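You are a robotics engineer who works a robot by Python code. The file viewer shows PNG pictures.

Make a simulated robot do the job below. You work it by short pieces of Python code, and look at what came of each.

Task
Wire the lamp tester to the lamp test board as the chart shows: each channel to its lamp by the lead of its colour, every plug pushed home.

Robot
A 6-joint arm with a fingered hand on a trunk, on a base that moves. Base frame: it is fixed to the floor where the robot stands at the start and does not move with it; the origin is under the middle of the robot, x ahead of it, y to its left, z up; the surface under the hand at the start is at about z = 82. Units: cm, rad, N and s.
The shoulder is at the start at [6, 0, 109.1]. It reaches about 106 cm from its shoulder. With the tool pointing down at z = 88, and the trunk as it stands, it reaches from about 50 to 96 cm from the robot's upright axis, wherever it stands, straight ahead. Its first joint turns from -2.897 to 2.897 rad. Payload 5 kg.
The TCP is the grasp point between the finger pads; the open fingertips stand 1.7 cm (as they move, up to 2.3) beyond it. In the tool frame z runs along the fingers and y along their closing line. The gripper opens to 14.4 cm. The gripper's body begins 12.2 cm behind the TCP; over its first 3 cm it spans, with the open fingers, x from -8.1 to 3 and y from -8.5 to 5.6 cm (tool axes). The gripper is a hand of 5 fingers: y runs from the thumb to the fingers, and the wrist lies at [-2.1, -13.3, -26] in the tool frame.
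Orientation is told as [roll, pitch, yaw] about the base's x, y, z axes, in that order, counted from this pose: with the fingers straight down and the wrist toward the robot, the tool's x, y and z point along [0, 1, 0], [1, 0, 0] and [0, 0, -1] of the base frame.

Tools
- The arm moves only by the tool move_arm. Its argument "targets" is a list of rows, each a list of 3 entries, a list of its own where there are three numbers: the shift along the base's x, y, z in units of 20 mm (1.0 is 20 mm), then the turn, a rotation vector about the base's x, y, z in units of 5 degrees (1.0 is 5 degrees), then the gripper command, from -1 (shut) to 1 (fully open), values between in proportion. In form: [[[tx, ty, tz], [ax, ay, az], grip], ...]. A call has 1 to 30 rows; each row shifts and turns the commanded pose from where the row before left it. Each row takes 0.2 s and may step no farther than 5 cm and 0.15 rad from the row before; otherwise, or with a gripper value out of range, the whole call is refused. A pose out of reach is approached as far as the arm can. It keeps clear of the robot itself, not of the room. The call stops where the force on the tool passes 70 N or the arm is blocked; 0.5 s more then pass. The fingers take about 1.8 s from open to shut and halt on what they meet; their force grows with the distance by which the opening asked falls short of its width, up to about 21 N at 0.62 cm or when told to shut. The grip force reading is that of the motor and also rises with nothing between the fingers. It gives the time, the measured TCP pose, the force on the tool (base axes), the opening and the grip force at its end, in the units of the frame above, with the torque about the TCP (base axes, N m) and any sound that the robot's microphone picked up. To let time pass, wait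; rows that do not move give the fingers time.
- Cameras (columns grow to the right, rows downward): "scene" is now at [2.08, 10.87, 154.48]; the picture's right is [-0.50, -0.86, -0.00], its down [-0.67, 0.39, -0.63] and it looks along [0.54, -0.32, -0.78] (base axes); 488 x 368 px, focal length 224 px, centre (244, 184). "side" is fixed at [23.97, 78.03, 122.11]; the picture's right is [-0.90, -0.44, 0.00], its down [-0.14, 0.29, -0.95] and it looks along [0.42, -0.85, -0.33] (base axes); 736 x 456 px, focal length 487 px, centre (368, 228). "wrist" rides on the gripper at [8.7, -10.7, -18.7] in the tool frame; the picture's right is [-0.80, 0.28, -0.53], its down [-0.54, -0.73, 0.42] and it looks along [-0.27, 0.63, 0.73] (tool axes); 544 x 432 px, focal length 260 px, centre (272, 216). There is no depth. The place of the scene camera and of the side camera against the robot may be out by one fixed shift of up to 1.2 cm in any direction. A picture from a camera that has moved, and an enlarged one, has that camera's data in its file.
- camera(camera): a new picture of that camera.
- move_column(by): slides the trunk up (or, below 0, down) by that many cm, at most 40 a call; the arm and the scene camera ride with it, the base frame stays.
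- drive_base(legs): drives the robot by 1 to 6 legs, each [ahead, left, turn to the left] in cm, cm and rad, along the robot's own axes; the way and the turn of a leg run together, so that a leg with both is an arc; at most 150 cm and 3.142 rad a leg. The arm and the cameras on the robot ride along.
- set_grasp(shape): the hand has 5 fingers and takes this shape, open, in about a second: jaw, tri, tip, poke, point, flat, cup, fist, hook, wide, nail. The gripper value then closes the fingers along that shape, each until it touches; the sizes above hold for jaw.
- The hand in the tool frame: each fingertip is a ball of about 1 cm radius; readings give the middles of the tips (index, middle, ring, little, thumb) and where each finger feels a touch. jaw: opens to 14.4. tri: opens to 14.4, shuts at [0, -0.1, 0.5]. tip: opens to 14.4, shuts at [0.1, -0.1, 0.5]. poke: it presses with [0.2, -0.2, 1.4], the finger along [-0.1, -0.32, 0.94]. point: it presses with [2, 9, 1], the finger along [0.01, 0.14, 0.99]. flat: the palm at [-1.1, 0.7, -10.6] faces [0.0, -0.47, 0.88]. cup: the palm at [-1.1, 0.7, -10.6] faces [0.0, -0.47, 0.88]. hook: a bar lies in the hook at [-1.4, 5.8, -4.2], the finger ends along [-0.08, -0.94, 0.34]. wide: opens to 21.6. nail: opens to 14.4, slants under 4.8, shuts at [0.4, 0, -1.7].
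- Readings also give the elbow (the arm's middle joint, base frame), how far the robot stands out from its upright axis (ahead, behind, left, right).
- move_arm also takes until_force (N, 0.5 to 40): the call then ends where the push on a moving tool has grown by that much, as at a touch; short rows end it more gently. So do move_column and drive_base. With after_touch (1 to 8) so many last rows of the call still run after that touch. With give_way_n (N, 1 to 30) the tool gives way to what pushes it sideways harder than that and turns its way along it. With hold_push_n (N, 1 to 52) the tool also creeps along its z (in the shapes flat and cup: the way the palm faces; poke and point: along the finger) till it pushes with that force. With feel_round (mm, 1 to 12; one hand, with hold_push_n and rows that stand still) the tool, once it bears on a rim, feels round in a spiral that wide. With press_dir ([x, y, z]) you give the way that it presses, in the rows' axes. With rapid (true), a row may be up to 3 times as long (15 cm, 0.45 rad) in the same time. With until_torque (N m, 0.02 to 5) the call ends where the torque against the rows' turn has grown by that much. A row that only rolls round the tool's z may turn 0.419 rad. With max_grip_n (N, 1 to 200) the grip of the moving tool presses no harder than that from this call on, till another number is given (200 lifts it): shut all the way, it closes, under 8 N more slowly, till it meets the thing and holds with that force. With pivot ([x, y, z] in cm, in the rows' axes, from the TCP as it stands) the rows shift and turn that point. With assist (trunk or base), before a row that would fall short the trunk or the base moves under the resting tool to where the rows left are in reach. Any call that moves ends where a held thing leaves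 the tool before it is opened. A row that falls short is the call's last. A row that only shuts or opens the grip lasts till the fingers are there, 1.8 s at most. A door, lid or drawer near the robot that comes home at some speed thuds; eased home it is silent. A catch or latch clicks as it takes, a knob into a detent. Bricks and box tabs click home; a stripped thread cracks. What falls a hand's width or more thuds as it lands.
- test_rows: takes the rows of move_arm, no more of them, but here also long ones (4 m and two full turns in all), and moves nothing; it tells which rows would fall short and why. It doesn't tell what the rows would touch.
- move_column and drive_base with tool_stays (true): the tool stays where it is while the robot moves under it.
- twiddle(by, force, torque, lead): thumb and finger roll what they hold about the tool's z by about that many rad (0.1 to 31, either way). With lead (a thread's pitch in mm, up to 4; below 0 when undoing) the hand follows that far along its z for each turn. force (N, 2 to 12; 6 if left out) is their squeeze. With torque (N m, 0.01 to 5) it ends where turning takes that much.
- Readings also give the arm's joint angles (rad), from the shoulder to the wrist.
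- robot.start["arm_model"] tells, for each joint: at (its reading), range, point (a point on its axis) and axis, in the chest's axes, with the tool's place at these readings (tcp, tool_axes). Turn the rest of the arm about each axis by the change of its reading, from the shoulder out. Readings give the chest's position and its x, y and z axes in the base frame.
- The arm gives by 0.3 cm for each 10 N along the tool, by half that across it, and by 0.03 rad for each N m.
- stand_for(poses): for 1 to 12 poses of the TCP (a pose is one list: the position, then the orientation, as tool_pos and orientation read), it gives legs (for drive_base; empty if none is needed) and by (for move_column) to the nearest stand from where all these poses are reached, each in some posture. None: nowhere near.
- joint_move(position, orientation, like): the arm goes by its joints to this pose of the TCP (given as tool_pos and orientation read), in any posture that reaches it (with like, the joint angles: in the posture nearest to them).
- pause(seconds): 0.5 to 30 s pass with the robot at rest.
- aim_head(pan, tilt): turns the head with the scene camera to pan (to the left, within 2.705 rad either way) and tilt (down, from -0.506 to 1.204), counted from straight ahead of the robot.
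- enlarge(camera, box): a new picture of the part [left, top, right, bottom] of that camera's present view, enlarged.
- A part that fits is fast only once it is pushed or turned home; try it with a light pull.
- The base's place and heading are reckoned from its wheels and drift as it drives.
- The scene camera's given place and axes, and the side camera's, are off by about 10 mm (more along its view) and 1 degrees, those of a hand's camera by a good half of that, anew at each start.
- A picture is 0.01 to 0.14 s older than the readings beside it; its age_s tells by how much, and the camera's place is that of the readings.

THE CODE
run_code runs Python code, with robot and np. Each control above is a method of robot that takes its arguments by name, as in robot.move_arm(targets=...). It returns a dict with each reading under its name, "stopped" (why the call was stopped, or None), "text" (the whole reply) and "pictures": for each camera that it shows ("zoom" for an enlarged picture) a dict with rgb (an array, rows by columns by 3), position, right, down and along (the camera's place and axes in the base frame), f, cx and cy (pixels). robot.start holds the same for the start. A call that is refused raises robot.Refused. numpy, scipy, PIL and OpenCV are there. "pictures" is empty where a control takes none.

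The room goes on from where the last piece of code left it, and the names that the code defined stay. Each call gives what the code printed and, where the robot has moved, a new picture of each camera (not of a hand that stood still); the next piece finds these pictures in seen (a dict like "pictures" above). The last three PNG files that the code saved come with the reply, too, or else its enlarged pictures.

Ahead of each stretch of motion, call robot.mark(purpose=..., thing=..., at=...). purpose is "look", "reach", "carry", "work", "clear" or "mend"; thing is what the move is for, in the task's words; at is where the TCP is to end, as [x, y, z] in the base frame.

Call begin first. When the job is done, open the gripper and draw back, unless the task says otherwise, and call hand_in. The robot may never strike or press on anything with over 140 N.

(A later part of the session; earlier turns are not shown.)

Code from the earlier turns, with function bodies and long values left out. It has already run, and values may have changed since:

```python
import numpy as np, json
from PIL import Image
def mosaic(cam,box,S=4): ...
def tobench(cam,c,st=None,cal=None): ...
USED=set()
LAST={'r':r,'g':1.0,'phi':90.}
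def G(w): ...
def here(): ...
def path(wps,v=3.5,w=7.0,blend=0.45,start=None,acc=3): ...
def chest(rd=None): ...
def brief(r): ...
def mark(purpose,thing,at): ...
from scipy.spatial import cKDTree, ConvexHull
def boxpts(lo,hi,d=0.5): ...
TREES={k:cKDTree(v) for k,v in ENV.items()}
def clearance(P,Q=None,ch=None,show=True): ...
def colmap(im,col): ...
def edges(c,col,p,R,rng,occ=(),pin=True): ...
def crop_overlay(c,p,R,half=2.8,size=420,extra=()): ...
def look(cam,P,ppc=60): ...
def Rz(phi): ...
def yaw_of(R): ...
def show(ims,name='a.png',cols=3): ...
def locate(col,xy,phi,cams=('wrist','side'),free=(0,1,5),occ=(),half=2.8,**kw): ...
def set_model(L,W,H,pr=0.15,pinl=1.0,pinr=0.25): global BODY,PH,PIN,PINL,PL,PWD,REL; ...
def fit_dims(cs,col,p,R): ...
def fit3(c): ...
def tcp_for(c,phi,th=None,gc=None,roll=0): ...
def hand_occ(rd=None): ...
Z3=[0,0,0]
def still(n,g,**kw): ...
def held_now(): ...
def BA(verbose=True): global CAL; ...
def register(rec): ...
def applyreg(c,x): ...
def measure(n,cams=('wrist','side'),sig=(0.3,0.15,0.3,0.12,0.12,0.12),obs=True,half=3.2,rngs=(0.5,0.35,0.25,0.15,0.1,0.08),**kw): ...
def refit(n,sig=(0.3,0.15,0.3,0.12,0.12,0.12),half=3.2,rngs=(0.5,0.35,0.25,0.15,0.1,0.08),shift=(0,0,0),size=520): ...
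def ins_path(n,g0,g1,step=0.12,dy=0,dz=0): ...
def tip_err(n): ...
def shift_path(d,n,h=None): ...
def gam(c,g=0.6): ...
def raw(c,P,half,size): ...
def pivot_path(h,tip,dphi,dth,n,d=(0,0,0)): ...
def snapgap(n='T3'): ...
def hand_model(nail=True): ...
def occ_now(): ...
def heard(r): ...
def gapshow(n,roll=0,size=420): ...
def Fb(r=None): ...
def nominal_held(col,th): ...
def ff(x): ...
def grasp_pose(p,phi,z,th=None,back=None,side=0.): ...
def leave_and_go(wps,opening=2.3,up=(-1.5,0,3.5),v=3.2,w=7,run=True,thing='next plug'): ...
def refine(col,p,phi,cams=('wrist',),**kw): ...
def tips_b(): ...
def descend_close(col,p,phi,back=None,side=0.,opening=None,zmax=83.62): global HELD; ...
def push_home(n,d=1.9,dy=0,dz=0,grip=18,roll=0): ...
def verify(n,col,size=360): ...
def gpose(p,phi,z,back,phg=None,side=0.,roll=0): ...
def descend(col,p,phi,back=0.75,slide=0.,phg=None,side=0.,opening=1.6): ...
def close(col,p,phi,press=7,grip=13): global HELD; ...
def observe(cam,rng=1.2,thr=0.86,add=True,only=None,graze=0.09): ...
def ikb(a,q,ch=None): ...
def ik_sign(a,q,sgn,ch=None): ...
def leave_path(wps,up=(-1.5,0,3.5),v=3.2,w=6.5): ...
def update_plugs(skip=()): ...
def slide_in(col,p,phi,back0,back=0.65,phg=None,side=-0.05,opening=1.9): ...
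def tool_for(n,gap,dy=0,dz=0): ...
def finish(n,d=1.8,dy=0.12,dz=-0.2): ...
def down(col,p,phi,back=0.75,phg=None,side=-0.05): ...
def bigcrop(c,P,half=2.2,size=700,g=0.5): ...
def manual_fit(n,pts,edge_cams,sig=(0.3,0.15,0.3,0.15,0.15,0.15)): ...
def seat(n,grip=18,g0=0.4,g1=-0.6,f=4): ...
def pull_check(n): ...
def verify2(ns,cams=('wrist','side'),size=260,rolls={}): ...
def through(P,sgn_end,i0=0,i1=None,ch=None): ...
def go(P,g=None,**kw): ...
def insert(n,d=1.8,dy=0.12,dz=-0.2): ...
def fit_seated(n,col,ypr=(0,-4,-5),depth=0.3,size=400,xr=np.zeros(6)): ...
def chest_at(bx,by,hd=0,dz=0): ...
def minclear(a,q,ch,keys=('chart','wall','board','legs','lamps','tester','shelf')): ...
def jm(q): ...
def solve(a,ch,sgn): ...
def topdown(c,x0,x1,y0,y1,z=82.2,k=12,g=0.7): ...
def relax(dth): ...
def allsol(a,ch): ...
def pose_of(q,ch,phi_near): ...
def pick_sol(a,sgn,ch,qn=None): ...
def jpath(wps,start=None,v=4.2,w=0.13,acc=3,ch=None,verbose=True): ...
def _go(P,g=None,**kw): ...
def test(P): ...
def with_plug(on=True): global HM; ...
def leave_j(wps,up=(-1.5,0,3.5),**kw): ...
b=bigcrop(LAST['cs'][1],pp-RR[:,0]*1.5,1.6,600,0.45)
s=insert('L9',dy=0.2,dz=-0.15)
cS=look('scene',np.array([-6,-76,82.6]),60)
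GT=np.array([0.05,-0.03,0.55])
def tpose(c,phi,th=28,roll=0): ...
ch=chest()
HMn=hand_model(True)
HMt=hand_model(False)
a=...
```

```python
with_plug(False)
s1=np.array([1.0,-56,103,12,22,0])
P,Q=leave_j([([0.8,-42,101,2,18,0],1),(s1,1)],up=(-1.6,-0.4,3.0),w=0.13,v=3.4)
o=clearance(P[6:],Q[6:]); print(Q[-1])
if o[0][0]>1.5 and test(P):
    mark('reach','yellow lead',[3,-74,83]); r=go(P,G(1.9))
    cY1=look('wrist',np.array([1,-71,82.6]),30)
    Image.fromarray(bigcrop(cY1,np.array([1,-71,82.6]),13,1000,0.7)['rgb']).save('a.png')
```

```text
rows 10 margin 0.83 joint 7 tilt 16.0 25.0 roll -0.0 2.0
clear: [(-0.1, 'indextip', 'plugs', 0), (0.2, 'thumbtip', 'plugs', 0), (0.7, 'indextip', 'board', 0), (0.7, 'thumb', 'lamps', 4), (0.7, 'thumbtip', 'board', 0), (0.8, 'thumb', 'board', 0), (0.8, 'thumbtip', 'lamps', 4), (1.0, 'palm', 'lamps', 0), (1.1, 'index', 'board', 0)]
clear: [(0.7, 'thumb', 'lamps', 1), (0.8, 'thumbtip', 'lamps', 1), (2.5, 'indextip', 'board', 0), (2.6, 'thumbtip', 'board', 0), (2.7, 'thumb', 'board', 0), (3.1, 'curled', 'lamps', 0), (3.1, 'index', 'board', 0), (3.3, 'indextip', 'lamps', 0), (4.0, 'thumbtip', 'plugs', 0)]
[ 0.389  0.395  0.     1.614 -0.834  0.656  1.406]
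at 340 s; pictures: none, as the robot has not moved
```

```python
P,Q=leave_j([([-0.5,-43,99.5,2,17,0],1),(s1,1)],up=(-2.6,-1.0,2.6),w=0.13,v=3.0)
o=clearance(P[6:],Q[6:]); print(Q[-1])
if o[0][0]>1.5 and test(P):
    mark('reach','yellow lead',[3,-74,83]); r=go(P,G(1.9))
    cY1=look('wrist',np.array([1,-71,82.6]),30)
    Image.fromarray(bigcrop(cY1,np.array([1,-71,82.6]),13,1000,0.7)['rgb']).save('a.png')
```

```text
rows 11 margin 0.81 joint 4 tilt 16.0 25.0 roll -1.0 2.0
clear: [(-0.1, 'indextip', 'plugs', 0), (0.2, 'thumbtip', 'plugs', 0), (0.7, 'indextip', 'board', 0), (0.7, 'thumbtip', 'board', 0), (0.8, 'thumb', 'board', 0), (1.0, 'palm', 'lamps', 0), (1.1, 'index', 'board', 0), (1.8, 'curled', 'plugs', 0), (1.8, 'thumb', 'lamps', 0)]
clear: [(2.3, 'thumb', 'lamps', 1), (2.7, 'thumbtip', 'lamps', 1), (2.8, 'thumbtip', 'plugs', 0), (3.4, 'palm', 'chart', 3), (3.5, 'indextip', 'board', 0), (3.5, 'thumbtip', 'board', 0), (3.7, 'thumb', 'board', 0), (3.8, 'thumb', 'plugs', 0)]
[ 0.389  0.395  0.     1.614 -0.834  0.656  1.406]
test: every row is in reach
t 344.9 stopped: None | pose [  1.009 -55.93  102.95   11.914  21.83   -0.172] | F [-1.038 -0.365  0.6  ] w 1.84 gf 0.1 | q [0.386, 0.389, 0.0, 1.621, -0.848, 0.658, 1.419]
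at 345 s; pictures: scene, wrist, side, a.png
```

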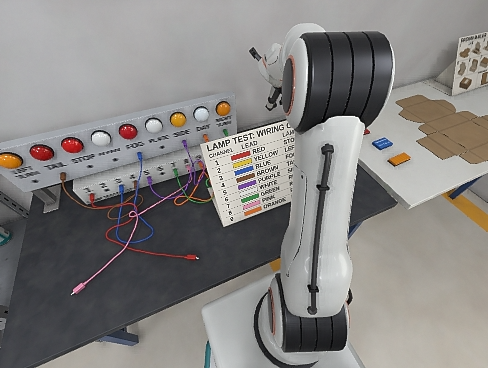

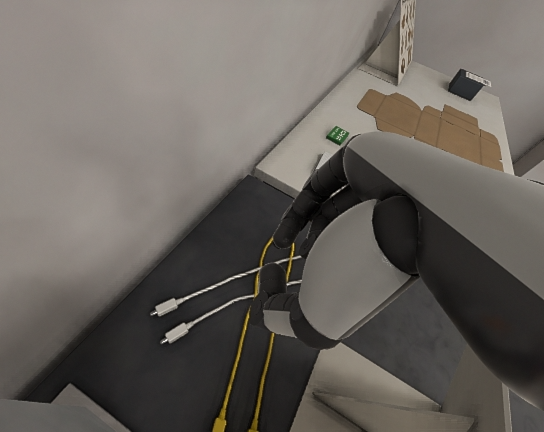

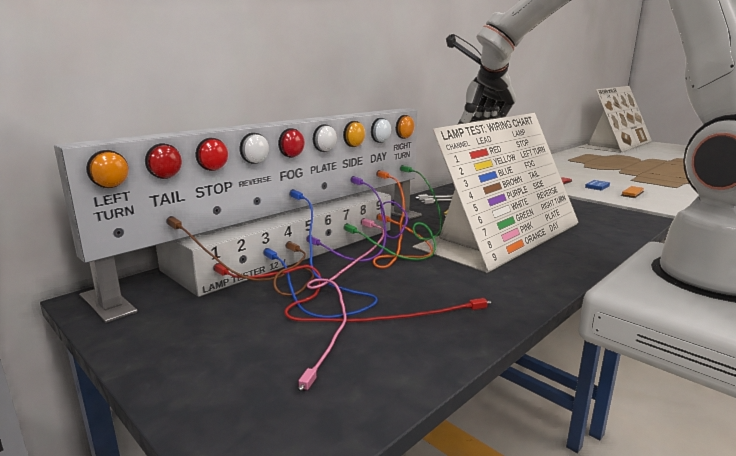

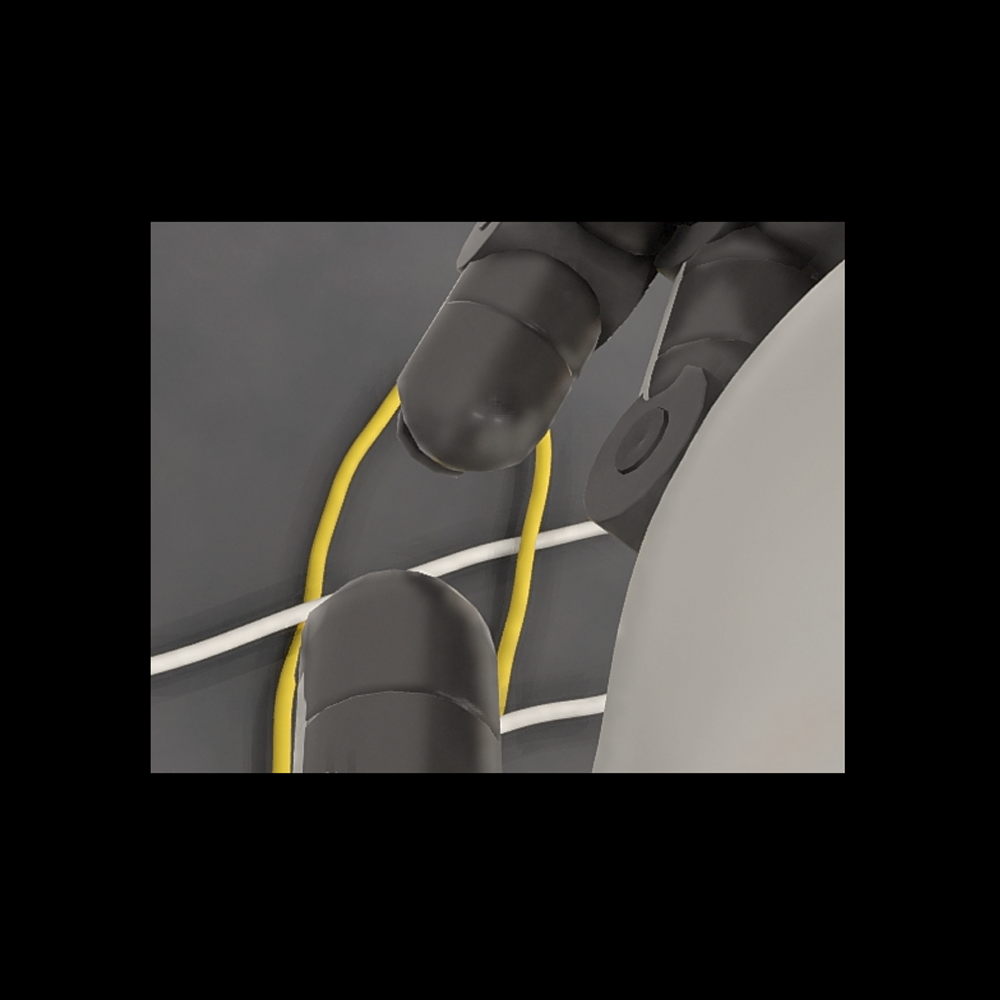

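```python
mark('reach','yellow lead',[3,-74,83])
r=robot.set_grasp(shape='tip'); LAST['r']=r; LAST['g']=1.0; brief(r); NAIL=False; HM=hand_model(False)
mW1=tobench('wrist',mosaic('wrist',[130,195,370,432],S=4))
Image.fromarray(gam(mW1,0.7)['rgb']).save('a.png')
Image.fromarray(topdown(mW1,-16,22,-88,-40,k=22)).save('b.png')
```

```text
t 345.8 stopped: None | pose [  1.019 -55.926 102.95   11.914  21.83   -0.172] | F [-0.245 -0.51   0.   ] w 13.03 gf 0.1 | q [0.386, 0.389, 0.0, 1.621, -0.848, 0.658, 1.419]
at 346 s; pictures: scene, wrist, side, a.png, b.png
```

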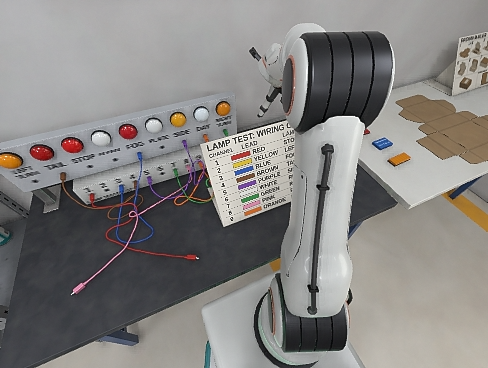

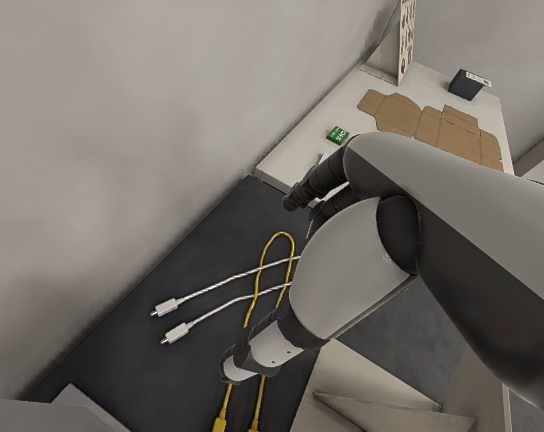

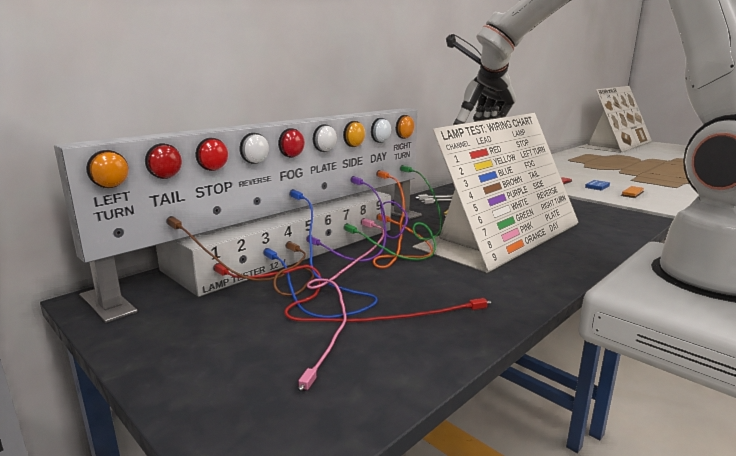

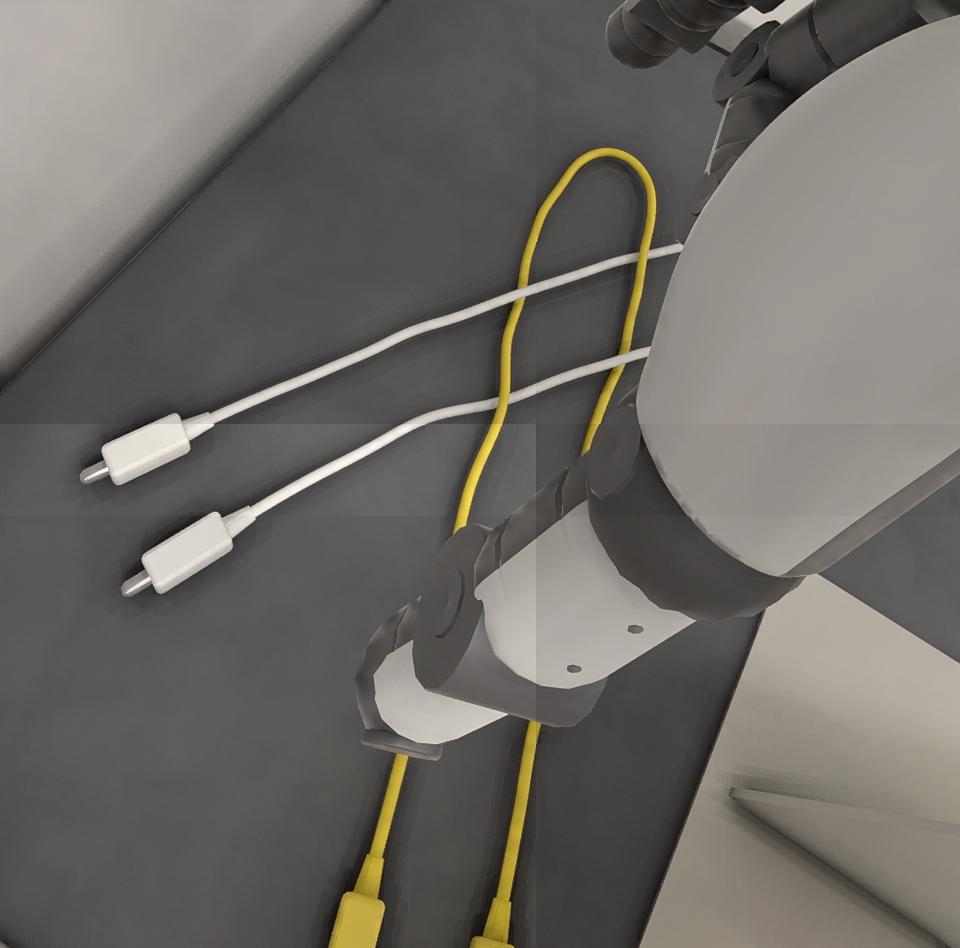

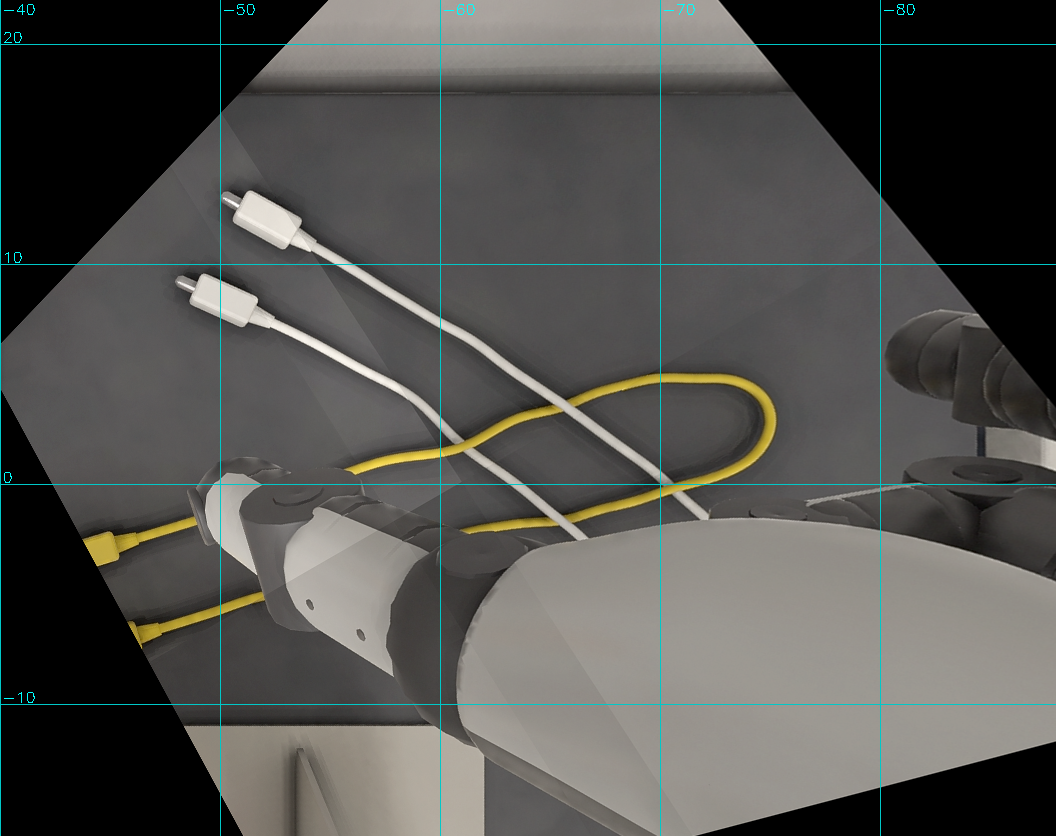

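```python
cy=np.array([4.1,-73.8,82.65])
hov=tpose([cy[0]-0.4,cy[1]-0.4,86.3],47,33)
P,Q=jpath([([2,-69,98,28,29,0],-1),(hov,-1)],v=3.2,w=0.12)
print(np.c_[P,Q[:,[0,1,3,4,5,6]]].round(2))
ok=test(P); show([np.zeros((10,10,3),np.uint8)])
```

```text
no solution [2, -69, 98, 28, 29, 0]
Traceback (most recent call last):
  File "code167", line 3, in <module>
    P,Q=jpath([([2,-69,98,28,29,0],-1),(hov,-1)],v=3.2,w=0.12)
        ~~~~~^^^^^^^^^^^^^^^^^^^^^^^^^^^^^^^^^^^^^^^^^^^^^^^^^
  File "code142", line 15, in jpath
    Qw=np.array(Qw)
ValueError: setting an array element with a sequence. The requested array has an inhomogeneous shape after 1 dimensions. The detected shape was (3,) + inhomogeneous part.
at 346 s; pictures: none, as the robot has not moved
```

```python
qh=pick_sol(hov,-1,chest()); q0=np.array(LAST['r']['joint angles']); print(q0,qh)
qm=0.5*(q0+qh)+[0.03,-0.05,0,0,0,0,0]
P,Q=jpath([qm,qh],v=3.0,w=0.11)
print(np.c_[P,Q[:,[0,1,3,4,5,6]]].round(2))
ok=test(P); show([np.zeros((10,10,3),np.uint8)])
```

```text
[ 0.386  0.389  0.     1.621 -0.848  0.658  1.419] [ 0.838  1.074  0.     0.966 -1.996 -0.735  2.785]
rows 17 margin 0.22 joint 7 tilt 22.0 38.0 roll -20.0 -0.0
clear: [(3.4, 'indextip', 'table', 17), (3.4, 'thumbtip', 'table', 17)]
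[[  1.02 -55.93 102.95  11.91  21.83  -0.17   0.39   0.4    1.61  -0.84   0.66   1.41]
 [  1.46 -56.75 103.29  11.94  22.58  -1.15   0.4    0.4    1.6   -0.86   0.64   1.43]
 [  2.34 -58.39 104.    12.04  24.08  -3.1    0.41   0.42   1.58  -0.89   0.6    1.47]
 [  3.65 -60.84 105.09  12.34  26.39  -6.03   0.44   0.44   1.55  -0.95   0.53   1.54]
 [  4.97 -63.28 106.2   12.87  28.76  -8.97   0.47   0.47   1.52  -1.01   0.46   1.61]
 [  6.32 -65.72 107.26  13.77  31.17 -11.93   0.5    0.5    1.48  -1.08   0.38   1.69]
 [  7.7  -68.19 108.2   15.29  33.61 -14.91   0.53   0.54   1.44  -1.16   0.28   1.79]
 [  9.16 -70.73 108.75  18.06  35.99 -17.84   0.58   0.6    1.38  -1.27   0.15   1.92]
 [ 10.39 -72.87 108.15  22.64  37.57 -19.76   0.63   0.67   1.31  -1.4   -0.01   2.07]
 [ 10.86 -74.13 105.99  28.21  37.77 -19.58   0.68   0.75   1.23  -1.53  -0.17   2.23]
 [ 10.53 -74.73 103.09  32.97  37.16 -17.75   0.72   0.81   1.17  -1.64  -0.3    2.36]
 [  9.78 -74.97 100.21  36.57  36.4  -15.29   0.75   0.87   1.13  -1.72  -0.39   2.45]
 [  8.8  -75.03  97.4   39.45  35.65 -12.53   0.77   0.91   1.09  -1.78  -0.48   2.53]
 [  7.65 -75.    94.64  41.84  34.93  -9.57   0.79   0.96   1.05  -1.84  -0.55   2.6 ]
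 [  6.37 -74.88  91.95  43.84  34.26  -6.48   0.81   1.     1.02  -1.9   -0.62   2.67]
 [  4.98 -74.7   89.31  45.54  33.62  -3.28   0.82   1.04   0.99  -1.95  -0.68   2.73]
 [  3.99 -74.55  87.59  46.54  33.2   -1.11   0.83   1.06   0.97  -1.98  -0.72   2.77]
 [  3.49 -74.47  86.73  47.    33.    -0.01   0.84   1.07   0.97  -2.    -0.74   2.79]]
test: every row is in reach
at 346 s; pictures: scene, wrist, side, a.png
```

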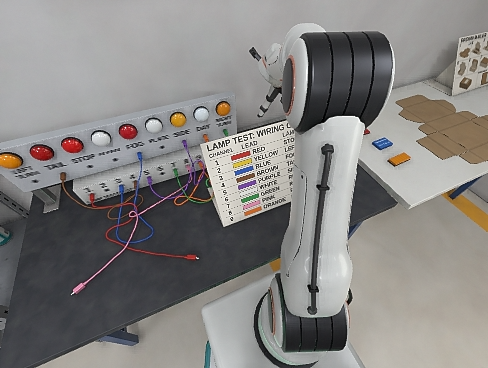

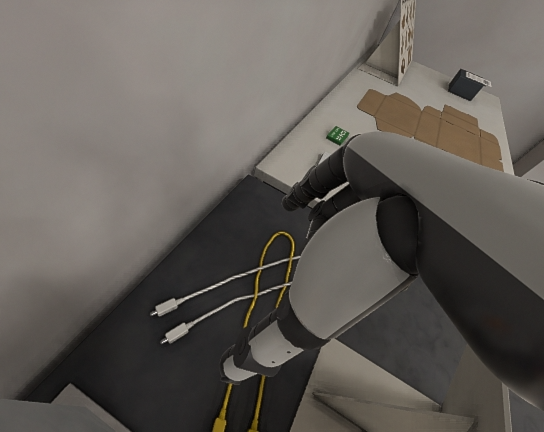

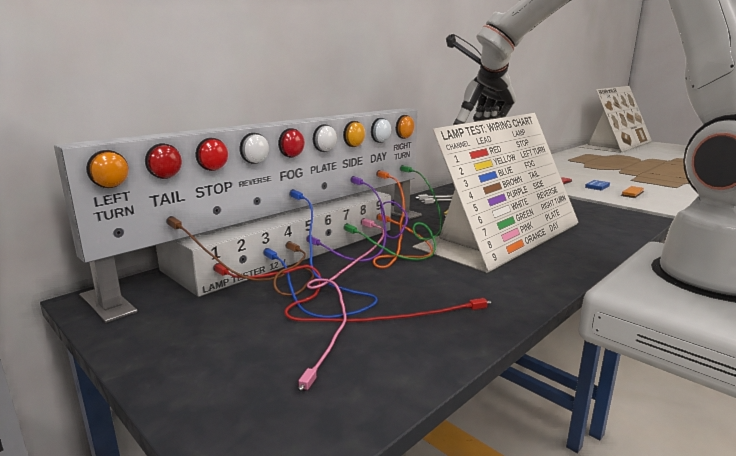

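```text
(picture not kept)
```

```python
TREES['table2']=cKDTree(np.vstack([boxpts(np.array([-48,-105,82.]),np.array([18,-84.5,85.2]),0.7)]))
qm=0.5*(q0+qh)+[0.05,-0.02,0,0.1,0,0,0]
P,Q=jpath([qm,qh],v=3.0,w=0.11); print(P[::2].round(1))
a=tpose([cy[0],cy[1],83.0],47,33); o2=clearance(np.array([a]),np.array([pick_sol(a,-1,chest())]))
o=clearance(P,Q,show=False)
if min([x[0] for x in o])>2.5 and test(P):
    mark('reach','yellow lead',a); r=go(P,G(2.6))
    cY2=look('wrist',cy,45)
    Image.fromarray(bigcrop(cY2,cy,6,800,0.7)['rgb']).save('a.png')
    Image.fromarray(topdown(cY2,-2,10,-80,-66,z=82.65,k=60)).save('b.png'); print(tips_b())
```

```text
rows 14 margin 0.22 joint 7 tilt 22.0 35.0 roll -13.0 -0.0
clear: [(1.4, 'wrist', 'chart', 9), (2.7, 'forearm', 'chart', 9), (2.9, 'flange', 'chart', 8), (3.4, 'indextip', 'table', 14), (3.4, 'thumbtip', 'table', 14), (3.5, 'curled', 'table2', 14)]
[[  1.  -55.9 103.   11.9  21.8  -0.2]
 [  1.5 -58.7 102.6  11.8  23.1  -2.5]
 [  3.  -64.1 102.1  12.7  26.4  -7.3]
 [  5.1 -69.3 101.4  16.2  30.5 -11.7]
 [  7.1 -72.9  98.5  24.6  34.1 -13.3]
 [  7.3 -74.   94.1  35.3  35.3 -10.2]
 [  5.1 -74.3  89.   44.2  34.1  -3.6]
 [  3.5 -74.5  86.7  47.   33.   -0. ]]
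clear: [(0.1, 'indextip', 'table', 0), (0.1, 'thumbtip', 'table', 0), (1.3, 'curled', 'table2', 0), (1.7, 'palm', 'table2', 0), (2.4, 'thumb', 'table', 0), (3.0, 'curled', 'table', 0)]
at 346 s; pictures: none, as the robot has not moved
```

```python
qm=0.5*(q0+qh)+[0.06,-0.04,0,0.05,0,0,0]
P,Q=jpath([qm,qh],v=3.0,w=0.11); print(P[::2].round(1))
o=clearance(P,Q,show=False)
if min([x[0] for x in o])>2.5 and test(P):
    mark('reach','yellow lead',a); r=go(P,G(2.6))
    cY2=look('wrist',cy,45)
    Image.fromarray(bigcrop(cY2,cy,6,800,0.7)['rgb']).save('a.png')
    Image.fromarray(topdown(cY2,-2,10,-80,-66,z=82.65,k=60)).save('b.png'); print(tips_b())
```

```text
rows 16 margin 0.22 joint 7 tilt 22.0 36.0 roll -17.0 -0.0
clear: [(3.4, 'indextip', 'table', 16), (3.4, 'thumbtip', 'table', 16), (3.5, 'curled', 'table2', 16)]
[[  1.  -55.9 103.   11.9  21.8  -0.2]
 [  1.8 -58.6 103.4  11.7  23.6  -2.7]
 [  3.5 -63.9 104.4  12.   27.4  -7.8]
 [  5.4 -69.2 105.2  14.   31.5 -12.8]
 [  7.6 -74.  104.4  20.6  35.5 -16.7]
 [  8.4 -75.6  99.9  31.2  36.3 -15.1]
 [  7.1 -75.4  94.4  39.3  35.3  -9.7]
 [  4.8 -74.8  89.2  44.9  33.8  -3.4]
 [  3.5 -74.5  86.7  47.   33.   -0. ]]
test: every row is in reach
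t 349.9 stopped: None | pose [  3.17  -74.706  86.79   46.979  33.174   0.172] | F [0.439 0.26  0.4  ] w 2.35 gf 0.1 | q [0.841, 1.068, 0.0, 0.974, -1.988, -0.738, 2.78]
[[  5.128 -75.977  86.344]
 [  1.531 -72.87   86.454]]
at 350 s; pictures: scene, wrist, side, a.png, b.png
```

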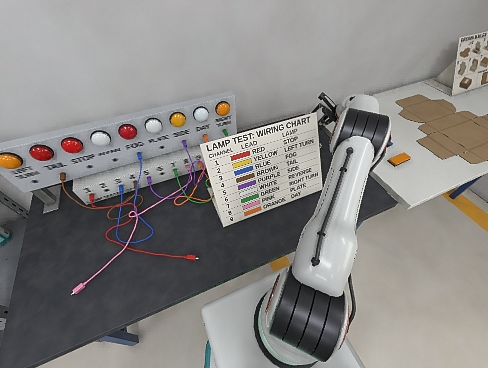

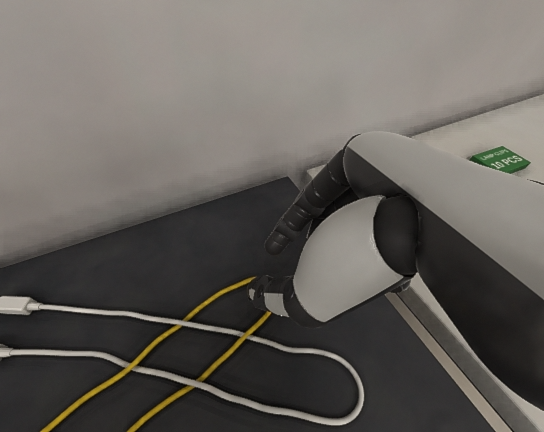

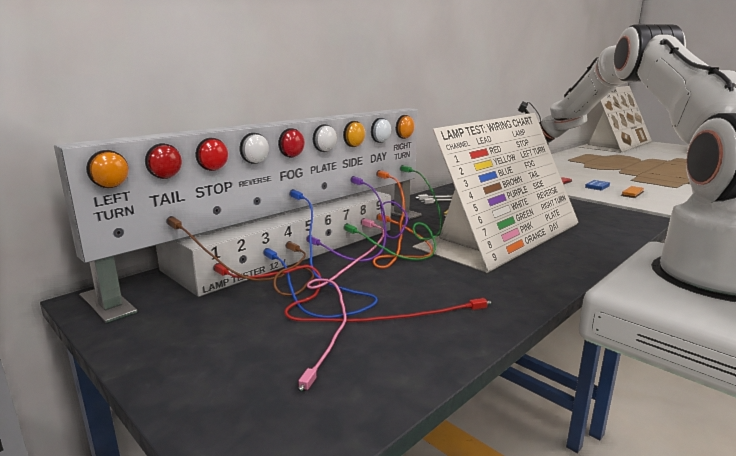

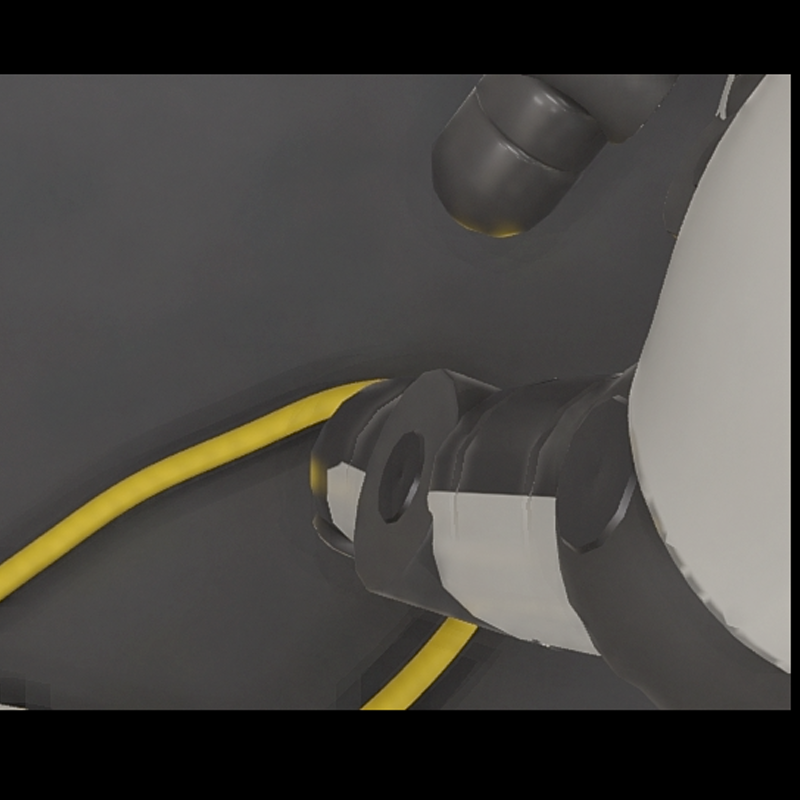

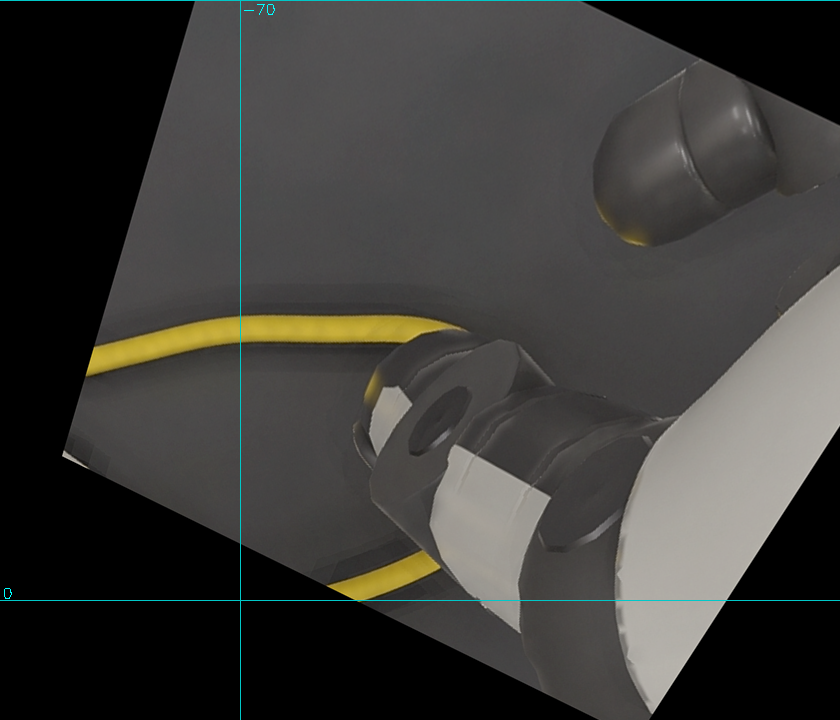

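```python
mW2=tobench('wrist',mosaic('wrist',[0,260,380,432],S=4))
cy=np.array([3.7,-74.25,82.65])
h=here(); off=tips_b().mean(0)-h[:3]
a=np.r_[np.array([cy[0],cy[1],83.15])-off,h[3:]]
mark('reach','yellow lead',a); r=go(path([a+[0,0,1.2,0,0,0],a],v=0.6,w=2,acc=2),G(2.0),until_force=4)
print(tips_b(),r.get('touch'))
c=look('wrist',cy,50); show([bigcrop(c,cy,4.5,700,0.7)['rgb']],'a.png')
Image.fromarray(topdown(mW2,-12,14,-82,-48,k=28)).save('b.png')
```

```text
t 352.0 stopped: stopped in row 7: the force on the tool changed by as much as was asked; the commanded pose now lies on the row's line, as far along as the tool got | pose [  3.749 -74.513  83.78   46.979  33.174   0.172] | F [-0.388  0.5    0.6  ] w 2.14 gf 0.0 | q [0.833, 1.121, 0.0, 0.955, -1.962, -0.71, 2.735]
[[  5.427 -75.469  83.385]
 [  2.386 -72.923  83.449]] [None, None, None, None, [-0.78, -2.31, 1.62]]
at 352 s; pictures: scene, wrist, side, a.png, b.png
```

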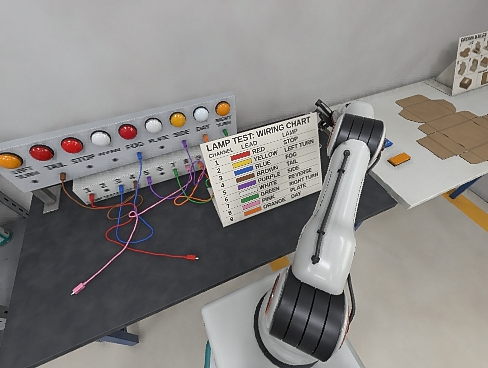

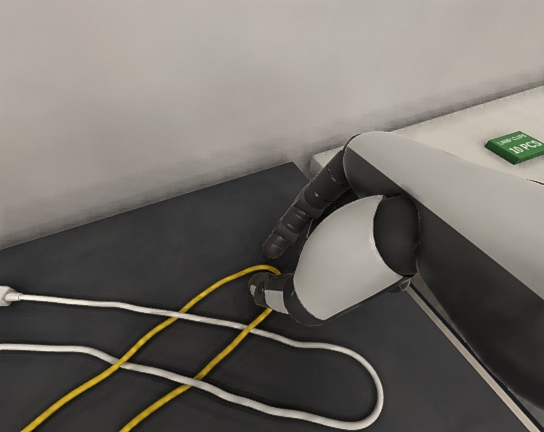

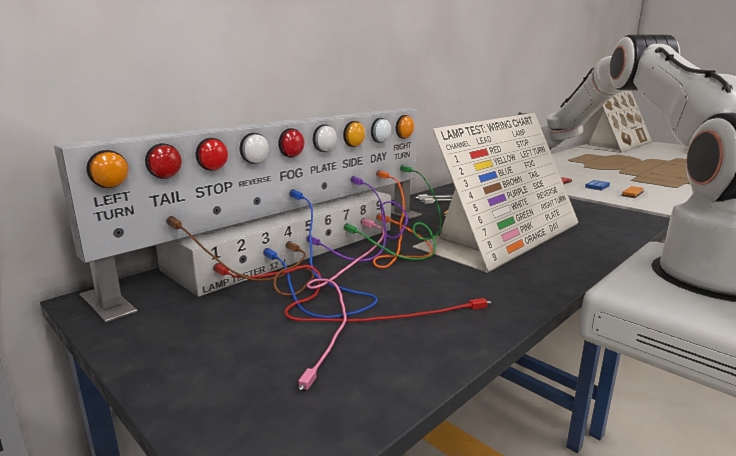

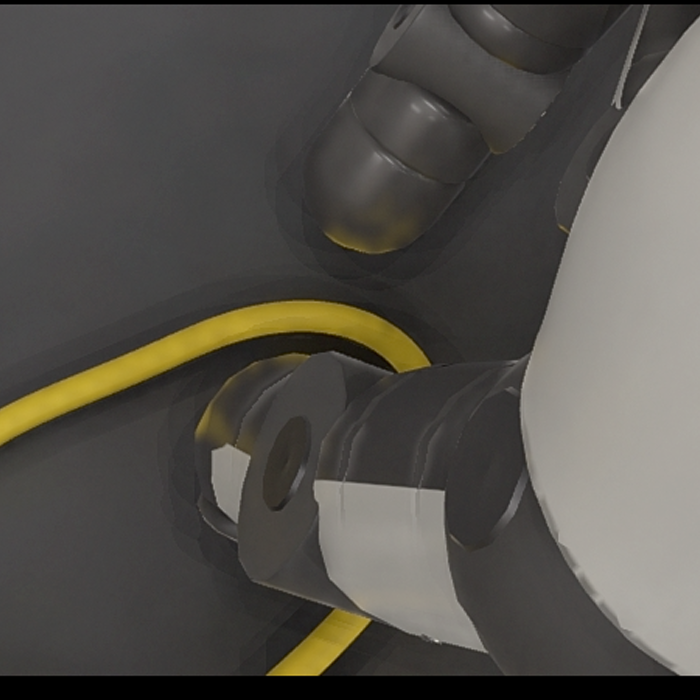

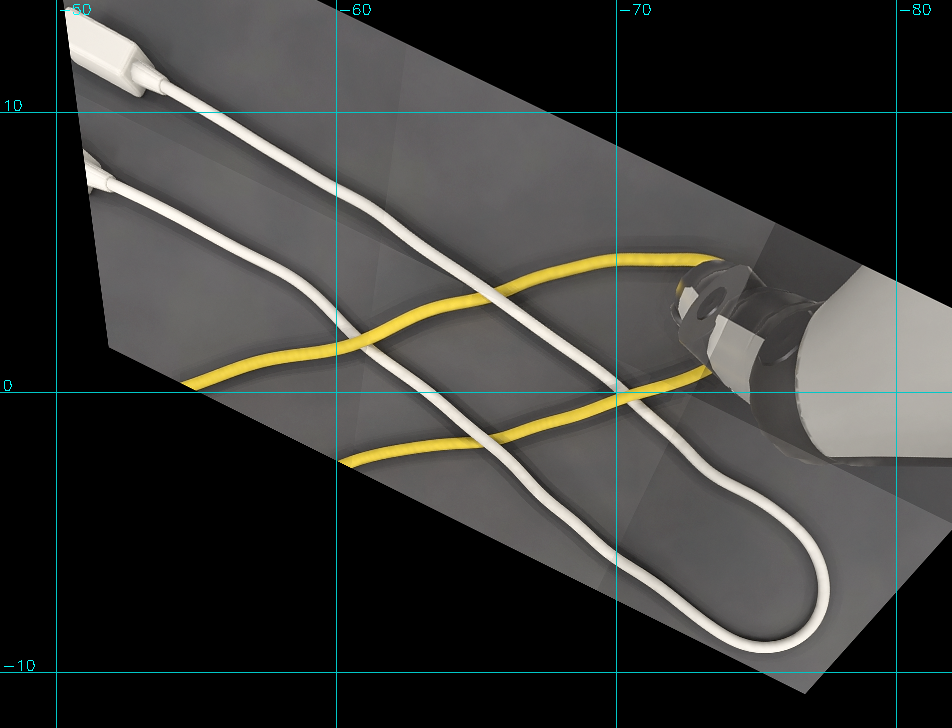

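```python
g0=LAST['g']; r=robot.move_arm(targets=[[Z3,Z3,g0]]*2+[[Z3,Z3,-1]]*2,hold_push_n=7,press_dir=[0,0,-1],max_grip_n=16); LAST['r']=r; LAST['g']=-1; brief(r)
print(tips_b(),r['fingertips'][0],r['fingertips'][4],r.get('touch'))
c=look('wrist',cy,50); show([bigcrop(c,cy,4.5,700,0.7)['rgb']],'a.png')
```

```text
t 353.9 stopped: None | pose [  3.684 -74.599  83.83   46.864  33.346   0.172] | F [-2.19   0.502  8.1  ] w 0.0 gf 14.2 | q [0.834, 1.126, 0.0, 0.948, -1.962, -0.714, 2.738]
[[  4.48  -74.596  83.362]
 [  3.251 -73.349  83.497]] [0.2, 0.58, 0.69] [0.33, -1.17, 0.62] [None, None, None, None, [-0.24, -0.86, 1.32]]
at 354 s; pictures: scene, wrist, side, a.png
```

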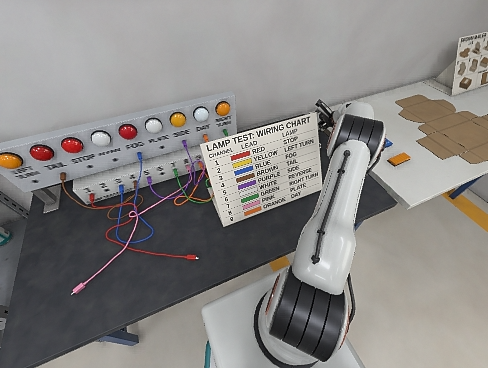

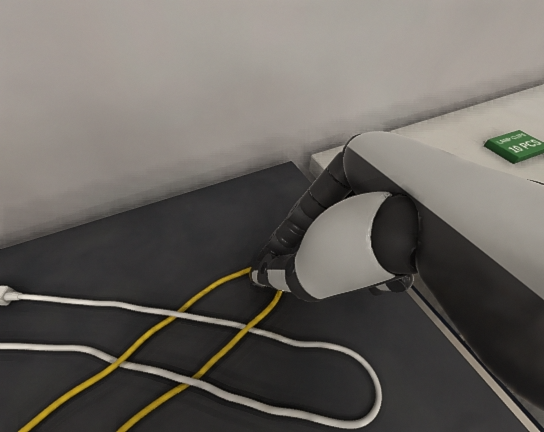

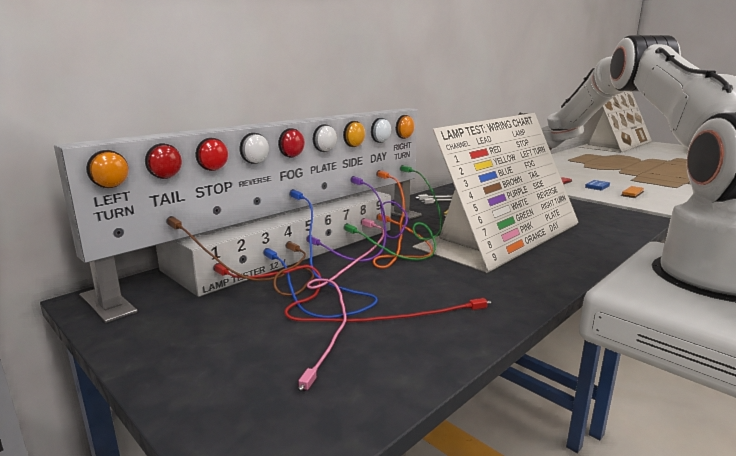

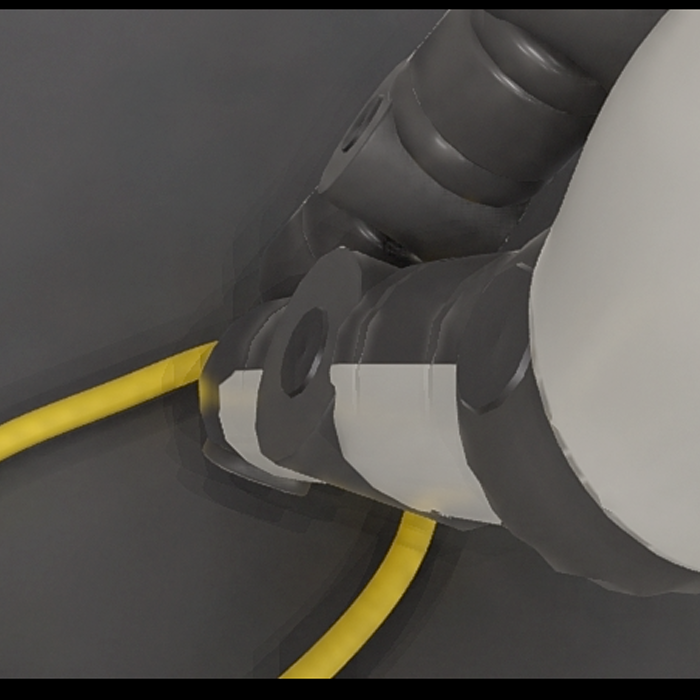

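```python
HM=hand_model(True); ch=chest()
for ph in(38,43,48):
    for th in(24,27,30):
        TH=th; a=gpose(cy,ph,83.25,0.0); S=[q for q in allsol(a,ch) if q[6]>0 and q[4]<0.2]
        print(ph,th,[(q.round(2)[[4,5,6]].tolist(),minclear(a,q,ch),minclear(a,q,ch,('table2',))) for q in S])
```

```text
38 24 [([-2.34, -0.4, 2.97], (1.4, 'forearm', 'chart'), (1.9, 'palm', 'table2'))]
38 27 [([-2.18, -0.42, 2.85], (2.1, 'forearm', 'chart'), (1.4, 'palm', 'table2'))]
38 30 [([-2.04, -0.44, 2.74], (2.8, 'forearm', 'chart'), (0.9, 'palm', 'table2'))]
43 24 [([-2.26, -0.5, 2.87], (2.5, 'forearm', 'chart'), (1.7, 'curled', 'table2'))]
43 27 [([-2.13, -0.52, 2.79], (3.2, 'forearm', 'chart'), (1.2, 'palm', 'table2'))]
43 30 [([-2.02, -0.55, 2.72], (3.8, 'forearm', 'chart'), (0.7, 'palm', 'table2'))]
48 24 [([-2.2, -0.6, 2.8], (3.4, 'forearm', 'chart'), (1.4, 'curled', 'table2'))]
48 27 [([-2.11, -0.63, 2.75], (4.1, 'forearm', 'chart'), (1.1, 'palm', 'table2'))]
48 30 [([-2.02, -0.66, 2.72], (4.8, 'forearm', 'chart'), (0.6, 'palm', 'table2'))]
at 354 s; pictures: none, as the robot has not moved
```

```python
TH=25; h=here()
top=gpose(cy,47,88.6,0.0); top[2]=87.6
mark('mend','yellow lead',gpose(cy,47,83.4,0.0))
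r=go(path([h+[0,0,0.8,0,0,0],top],v=1.8,w=4,acc=2),G(2.0))
r=robot.set_grasp(shape='nail'); LAST['r']=r; LAST['g']=1.0; brief(r); NAIL=True; HM=hand_model(True)
c=look('wrist',cy,45); Image.fromarray(topdown(c,-2,10,-80,-66,z=82.5,k=60)).save('b.png')
```

```text
t 355.5 stopped: None | pose [  3.933 -73.77   87.12   47.208  24.809  -0.057] | F [-1.16 -0.62 -0.3 ] w 2.02 gf 0.1 | q [0.782, 1.019, 0.0, 1.004, -2.241, -0.644, 2.902]
t 356.4 stopped: None | pose [  3.946 -73.808  87.11   47.208  24.809  -0.057] | F [-0.222  0.028 -0.2  ] w 13.54 gf 0.1 | q [0.782, 1.021, 0.0, 1.0, -2.243, -0.648, 2.904]
at 357 s; pictures: scene, wrist, side, b.png
```

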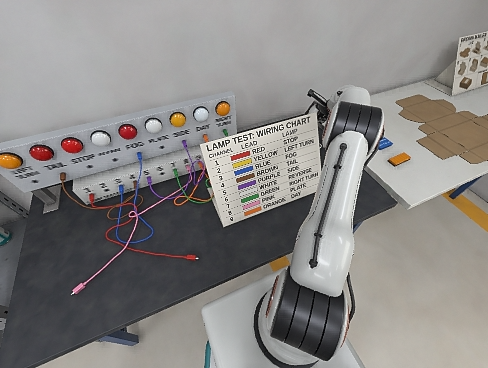

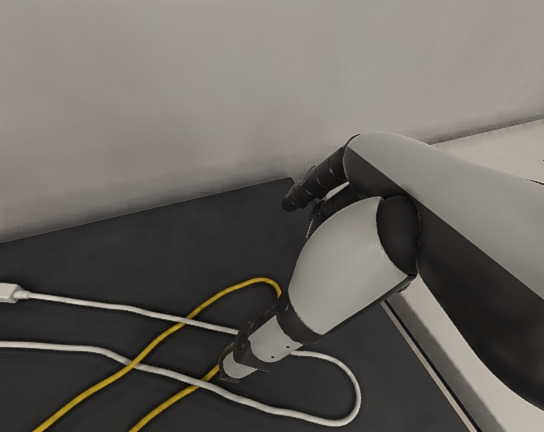

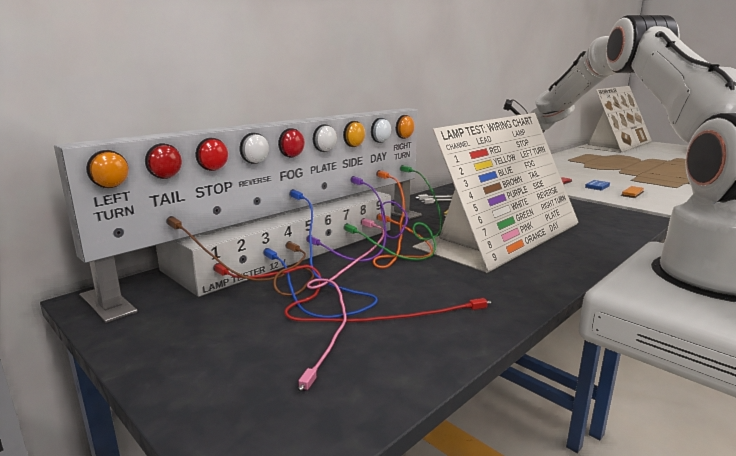

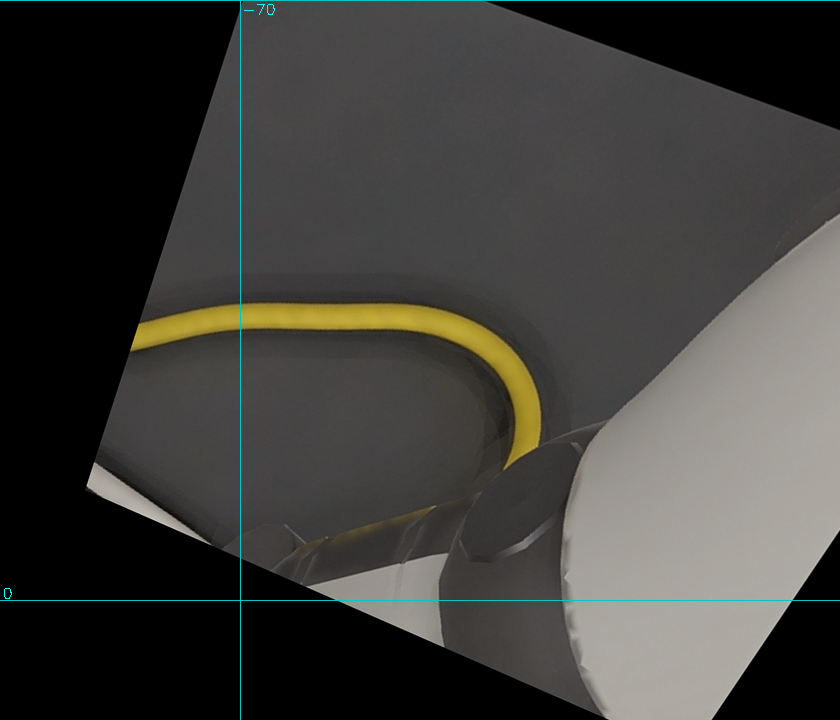

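```python
cy=np.array([3.85,-74.45,82.5]); TH=25.5
g=gpose(cy,47,83.42,0.0); mark('reach','yellow lead',g); h=here()
mid=g.copy(); mid[2]=85.2
Pm=np.array([h+(mid-h)*k/8 for k in range(9)]); r=go(Pm,G(1.8))
r=go(path([g],v=0.55,w=2,acc=2),until_force=5); t=tips_b(); print(t,r.get('touch'))
c=look('wrist',cy,50); i1=bigcrop(c,cy,4.5,600,0.7)['rgb']
if t[:,2].mean()<83.65:
    g0=LAST['g']; r=robot.move_arm(targets=[[Z3,Z3,g0]]*2+[[Z3,Z3,-1]]*2,hold_push_n=4,press_dir=[0,0,-1],max_grip_n=10); LAST['r']=r; LAST['g']=-1; brief(r)
    print(tips_b(),r['fingertips'][0],r['fingertips'][4],r.get('touch'))
c=look('wrist',cy,50); show([i1,bigcrop(c,cy,4.5,600,0.7)['rgb']],'a.png')
```

```text
t 358.9 stopped: None | pose [  4.157 -74.136  85.14   47.323  25.382   0.115] | F [ 0.222 -0.028  0.2  ] w 2.05 gf 6.0 | q [0.785, 1.063, 0.0, 0.972, -2.218, -0.644, 2.88]
t 360.9 stopped: None | pose [  4.125 -74.105  81.84   46.75   25.554  -0.057] | F [-0.061 -0.128 -0.3  ] w 1.78 gf 0.0 | q [0.784, 1.11, 0.0, 0.977, -2.162, -0.592, 2.794]
[[  5.45  -75.73   83.462]
 [  2.266 -73.131  83.575]] None
t 363.0 stopped: None | pose [  4.141 -74.121  81.54   46.75   25.554  -0.057] | F [-0.265  0.755  5.1  ] w 0.0 gf 9.7 | q [0.784, 1.117, 0.0, 0.974, -2.162, -0.588, 2.791]
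[[  4.475 -74.625  83.06 ]
 [  3.019 -73.705  83.256]] [0.53, 0.59, -1.43] [0.32, -1.1, -1.75] [None, None, None, None, [-0.35, -1.2, -0.81]]
at 363 s; pictures: scene, wrist, side, a.png
```

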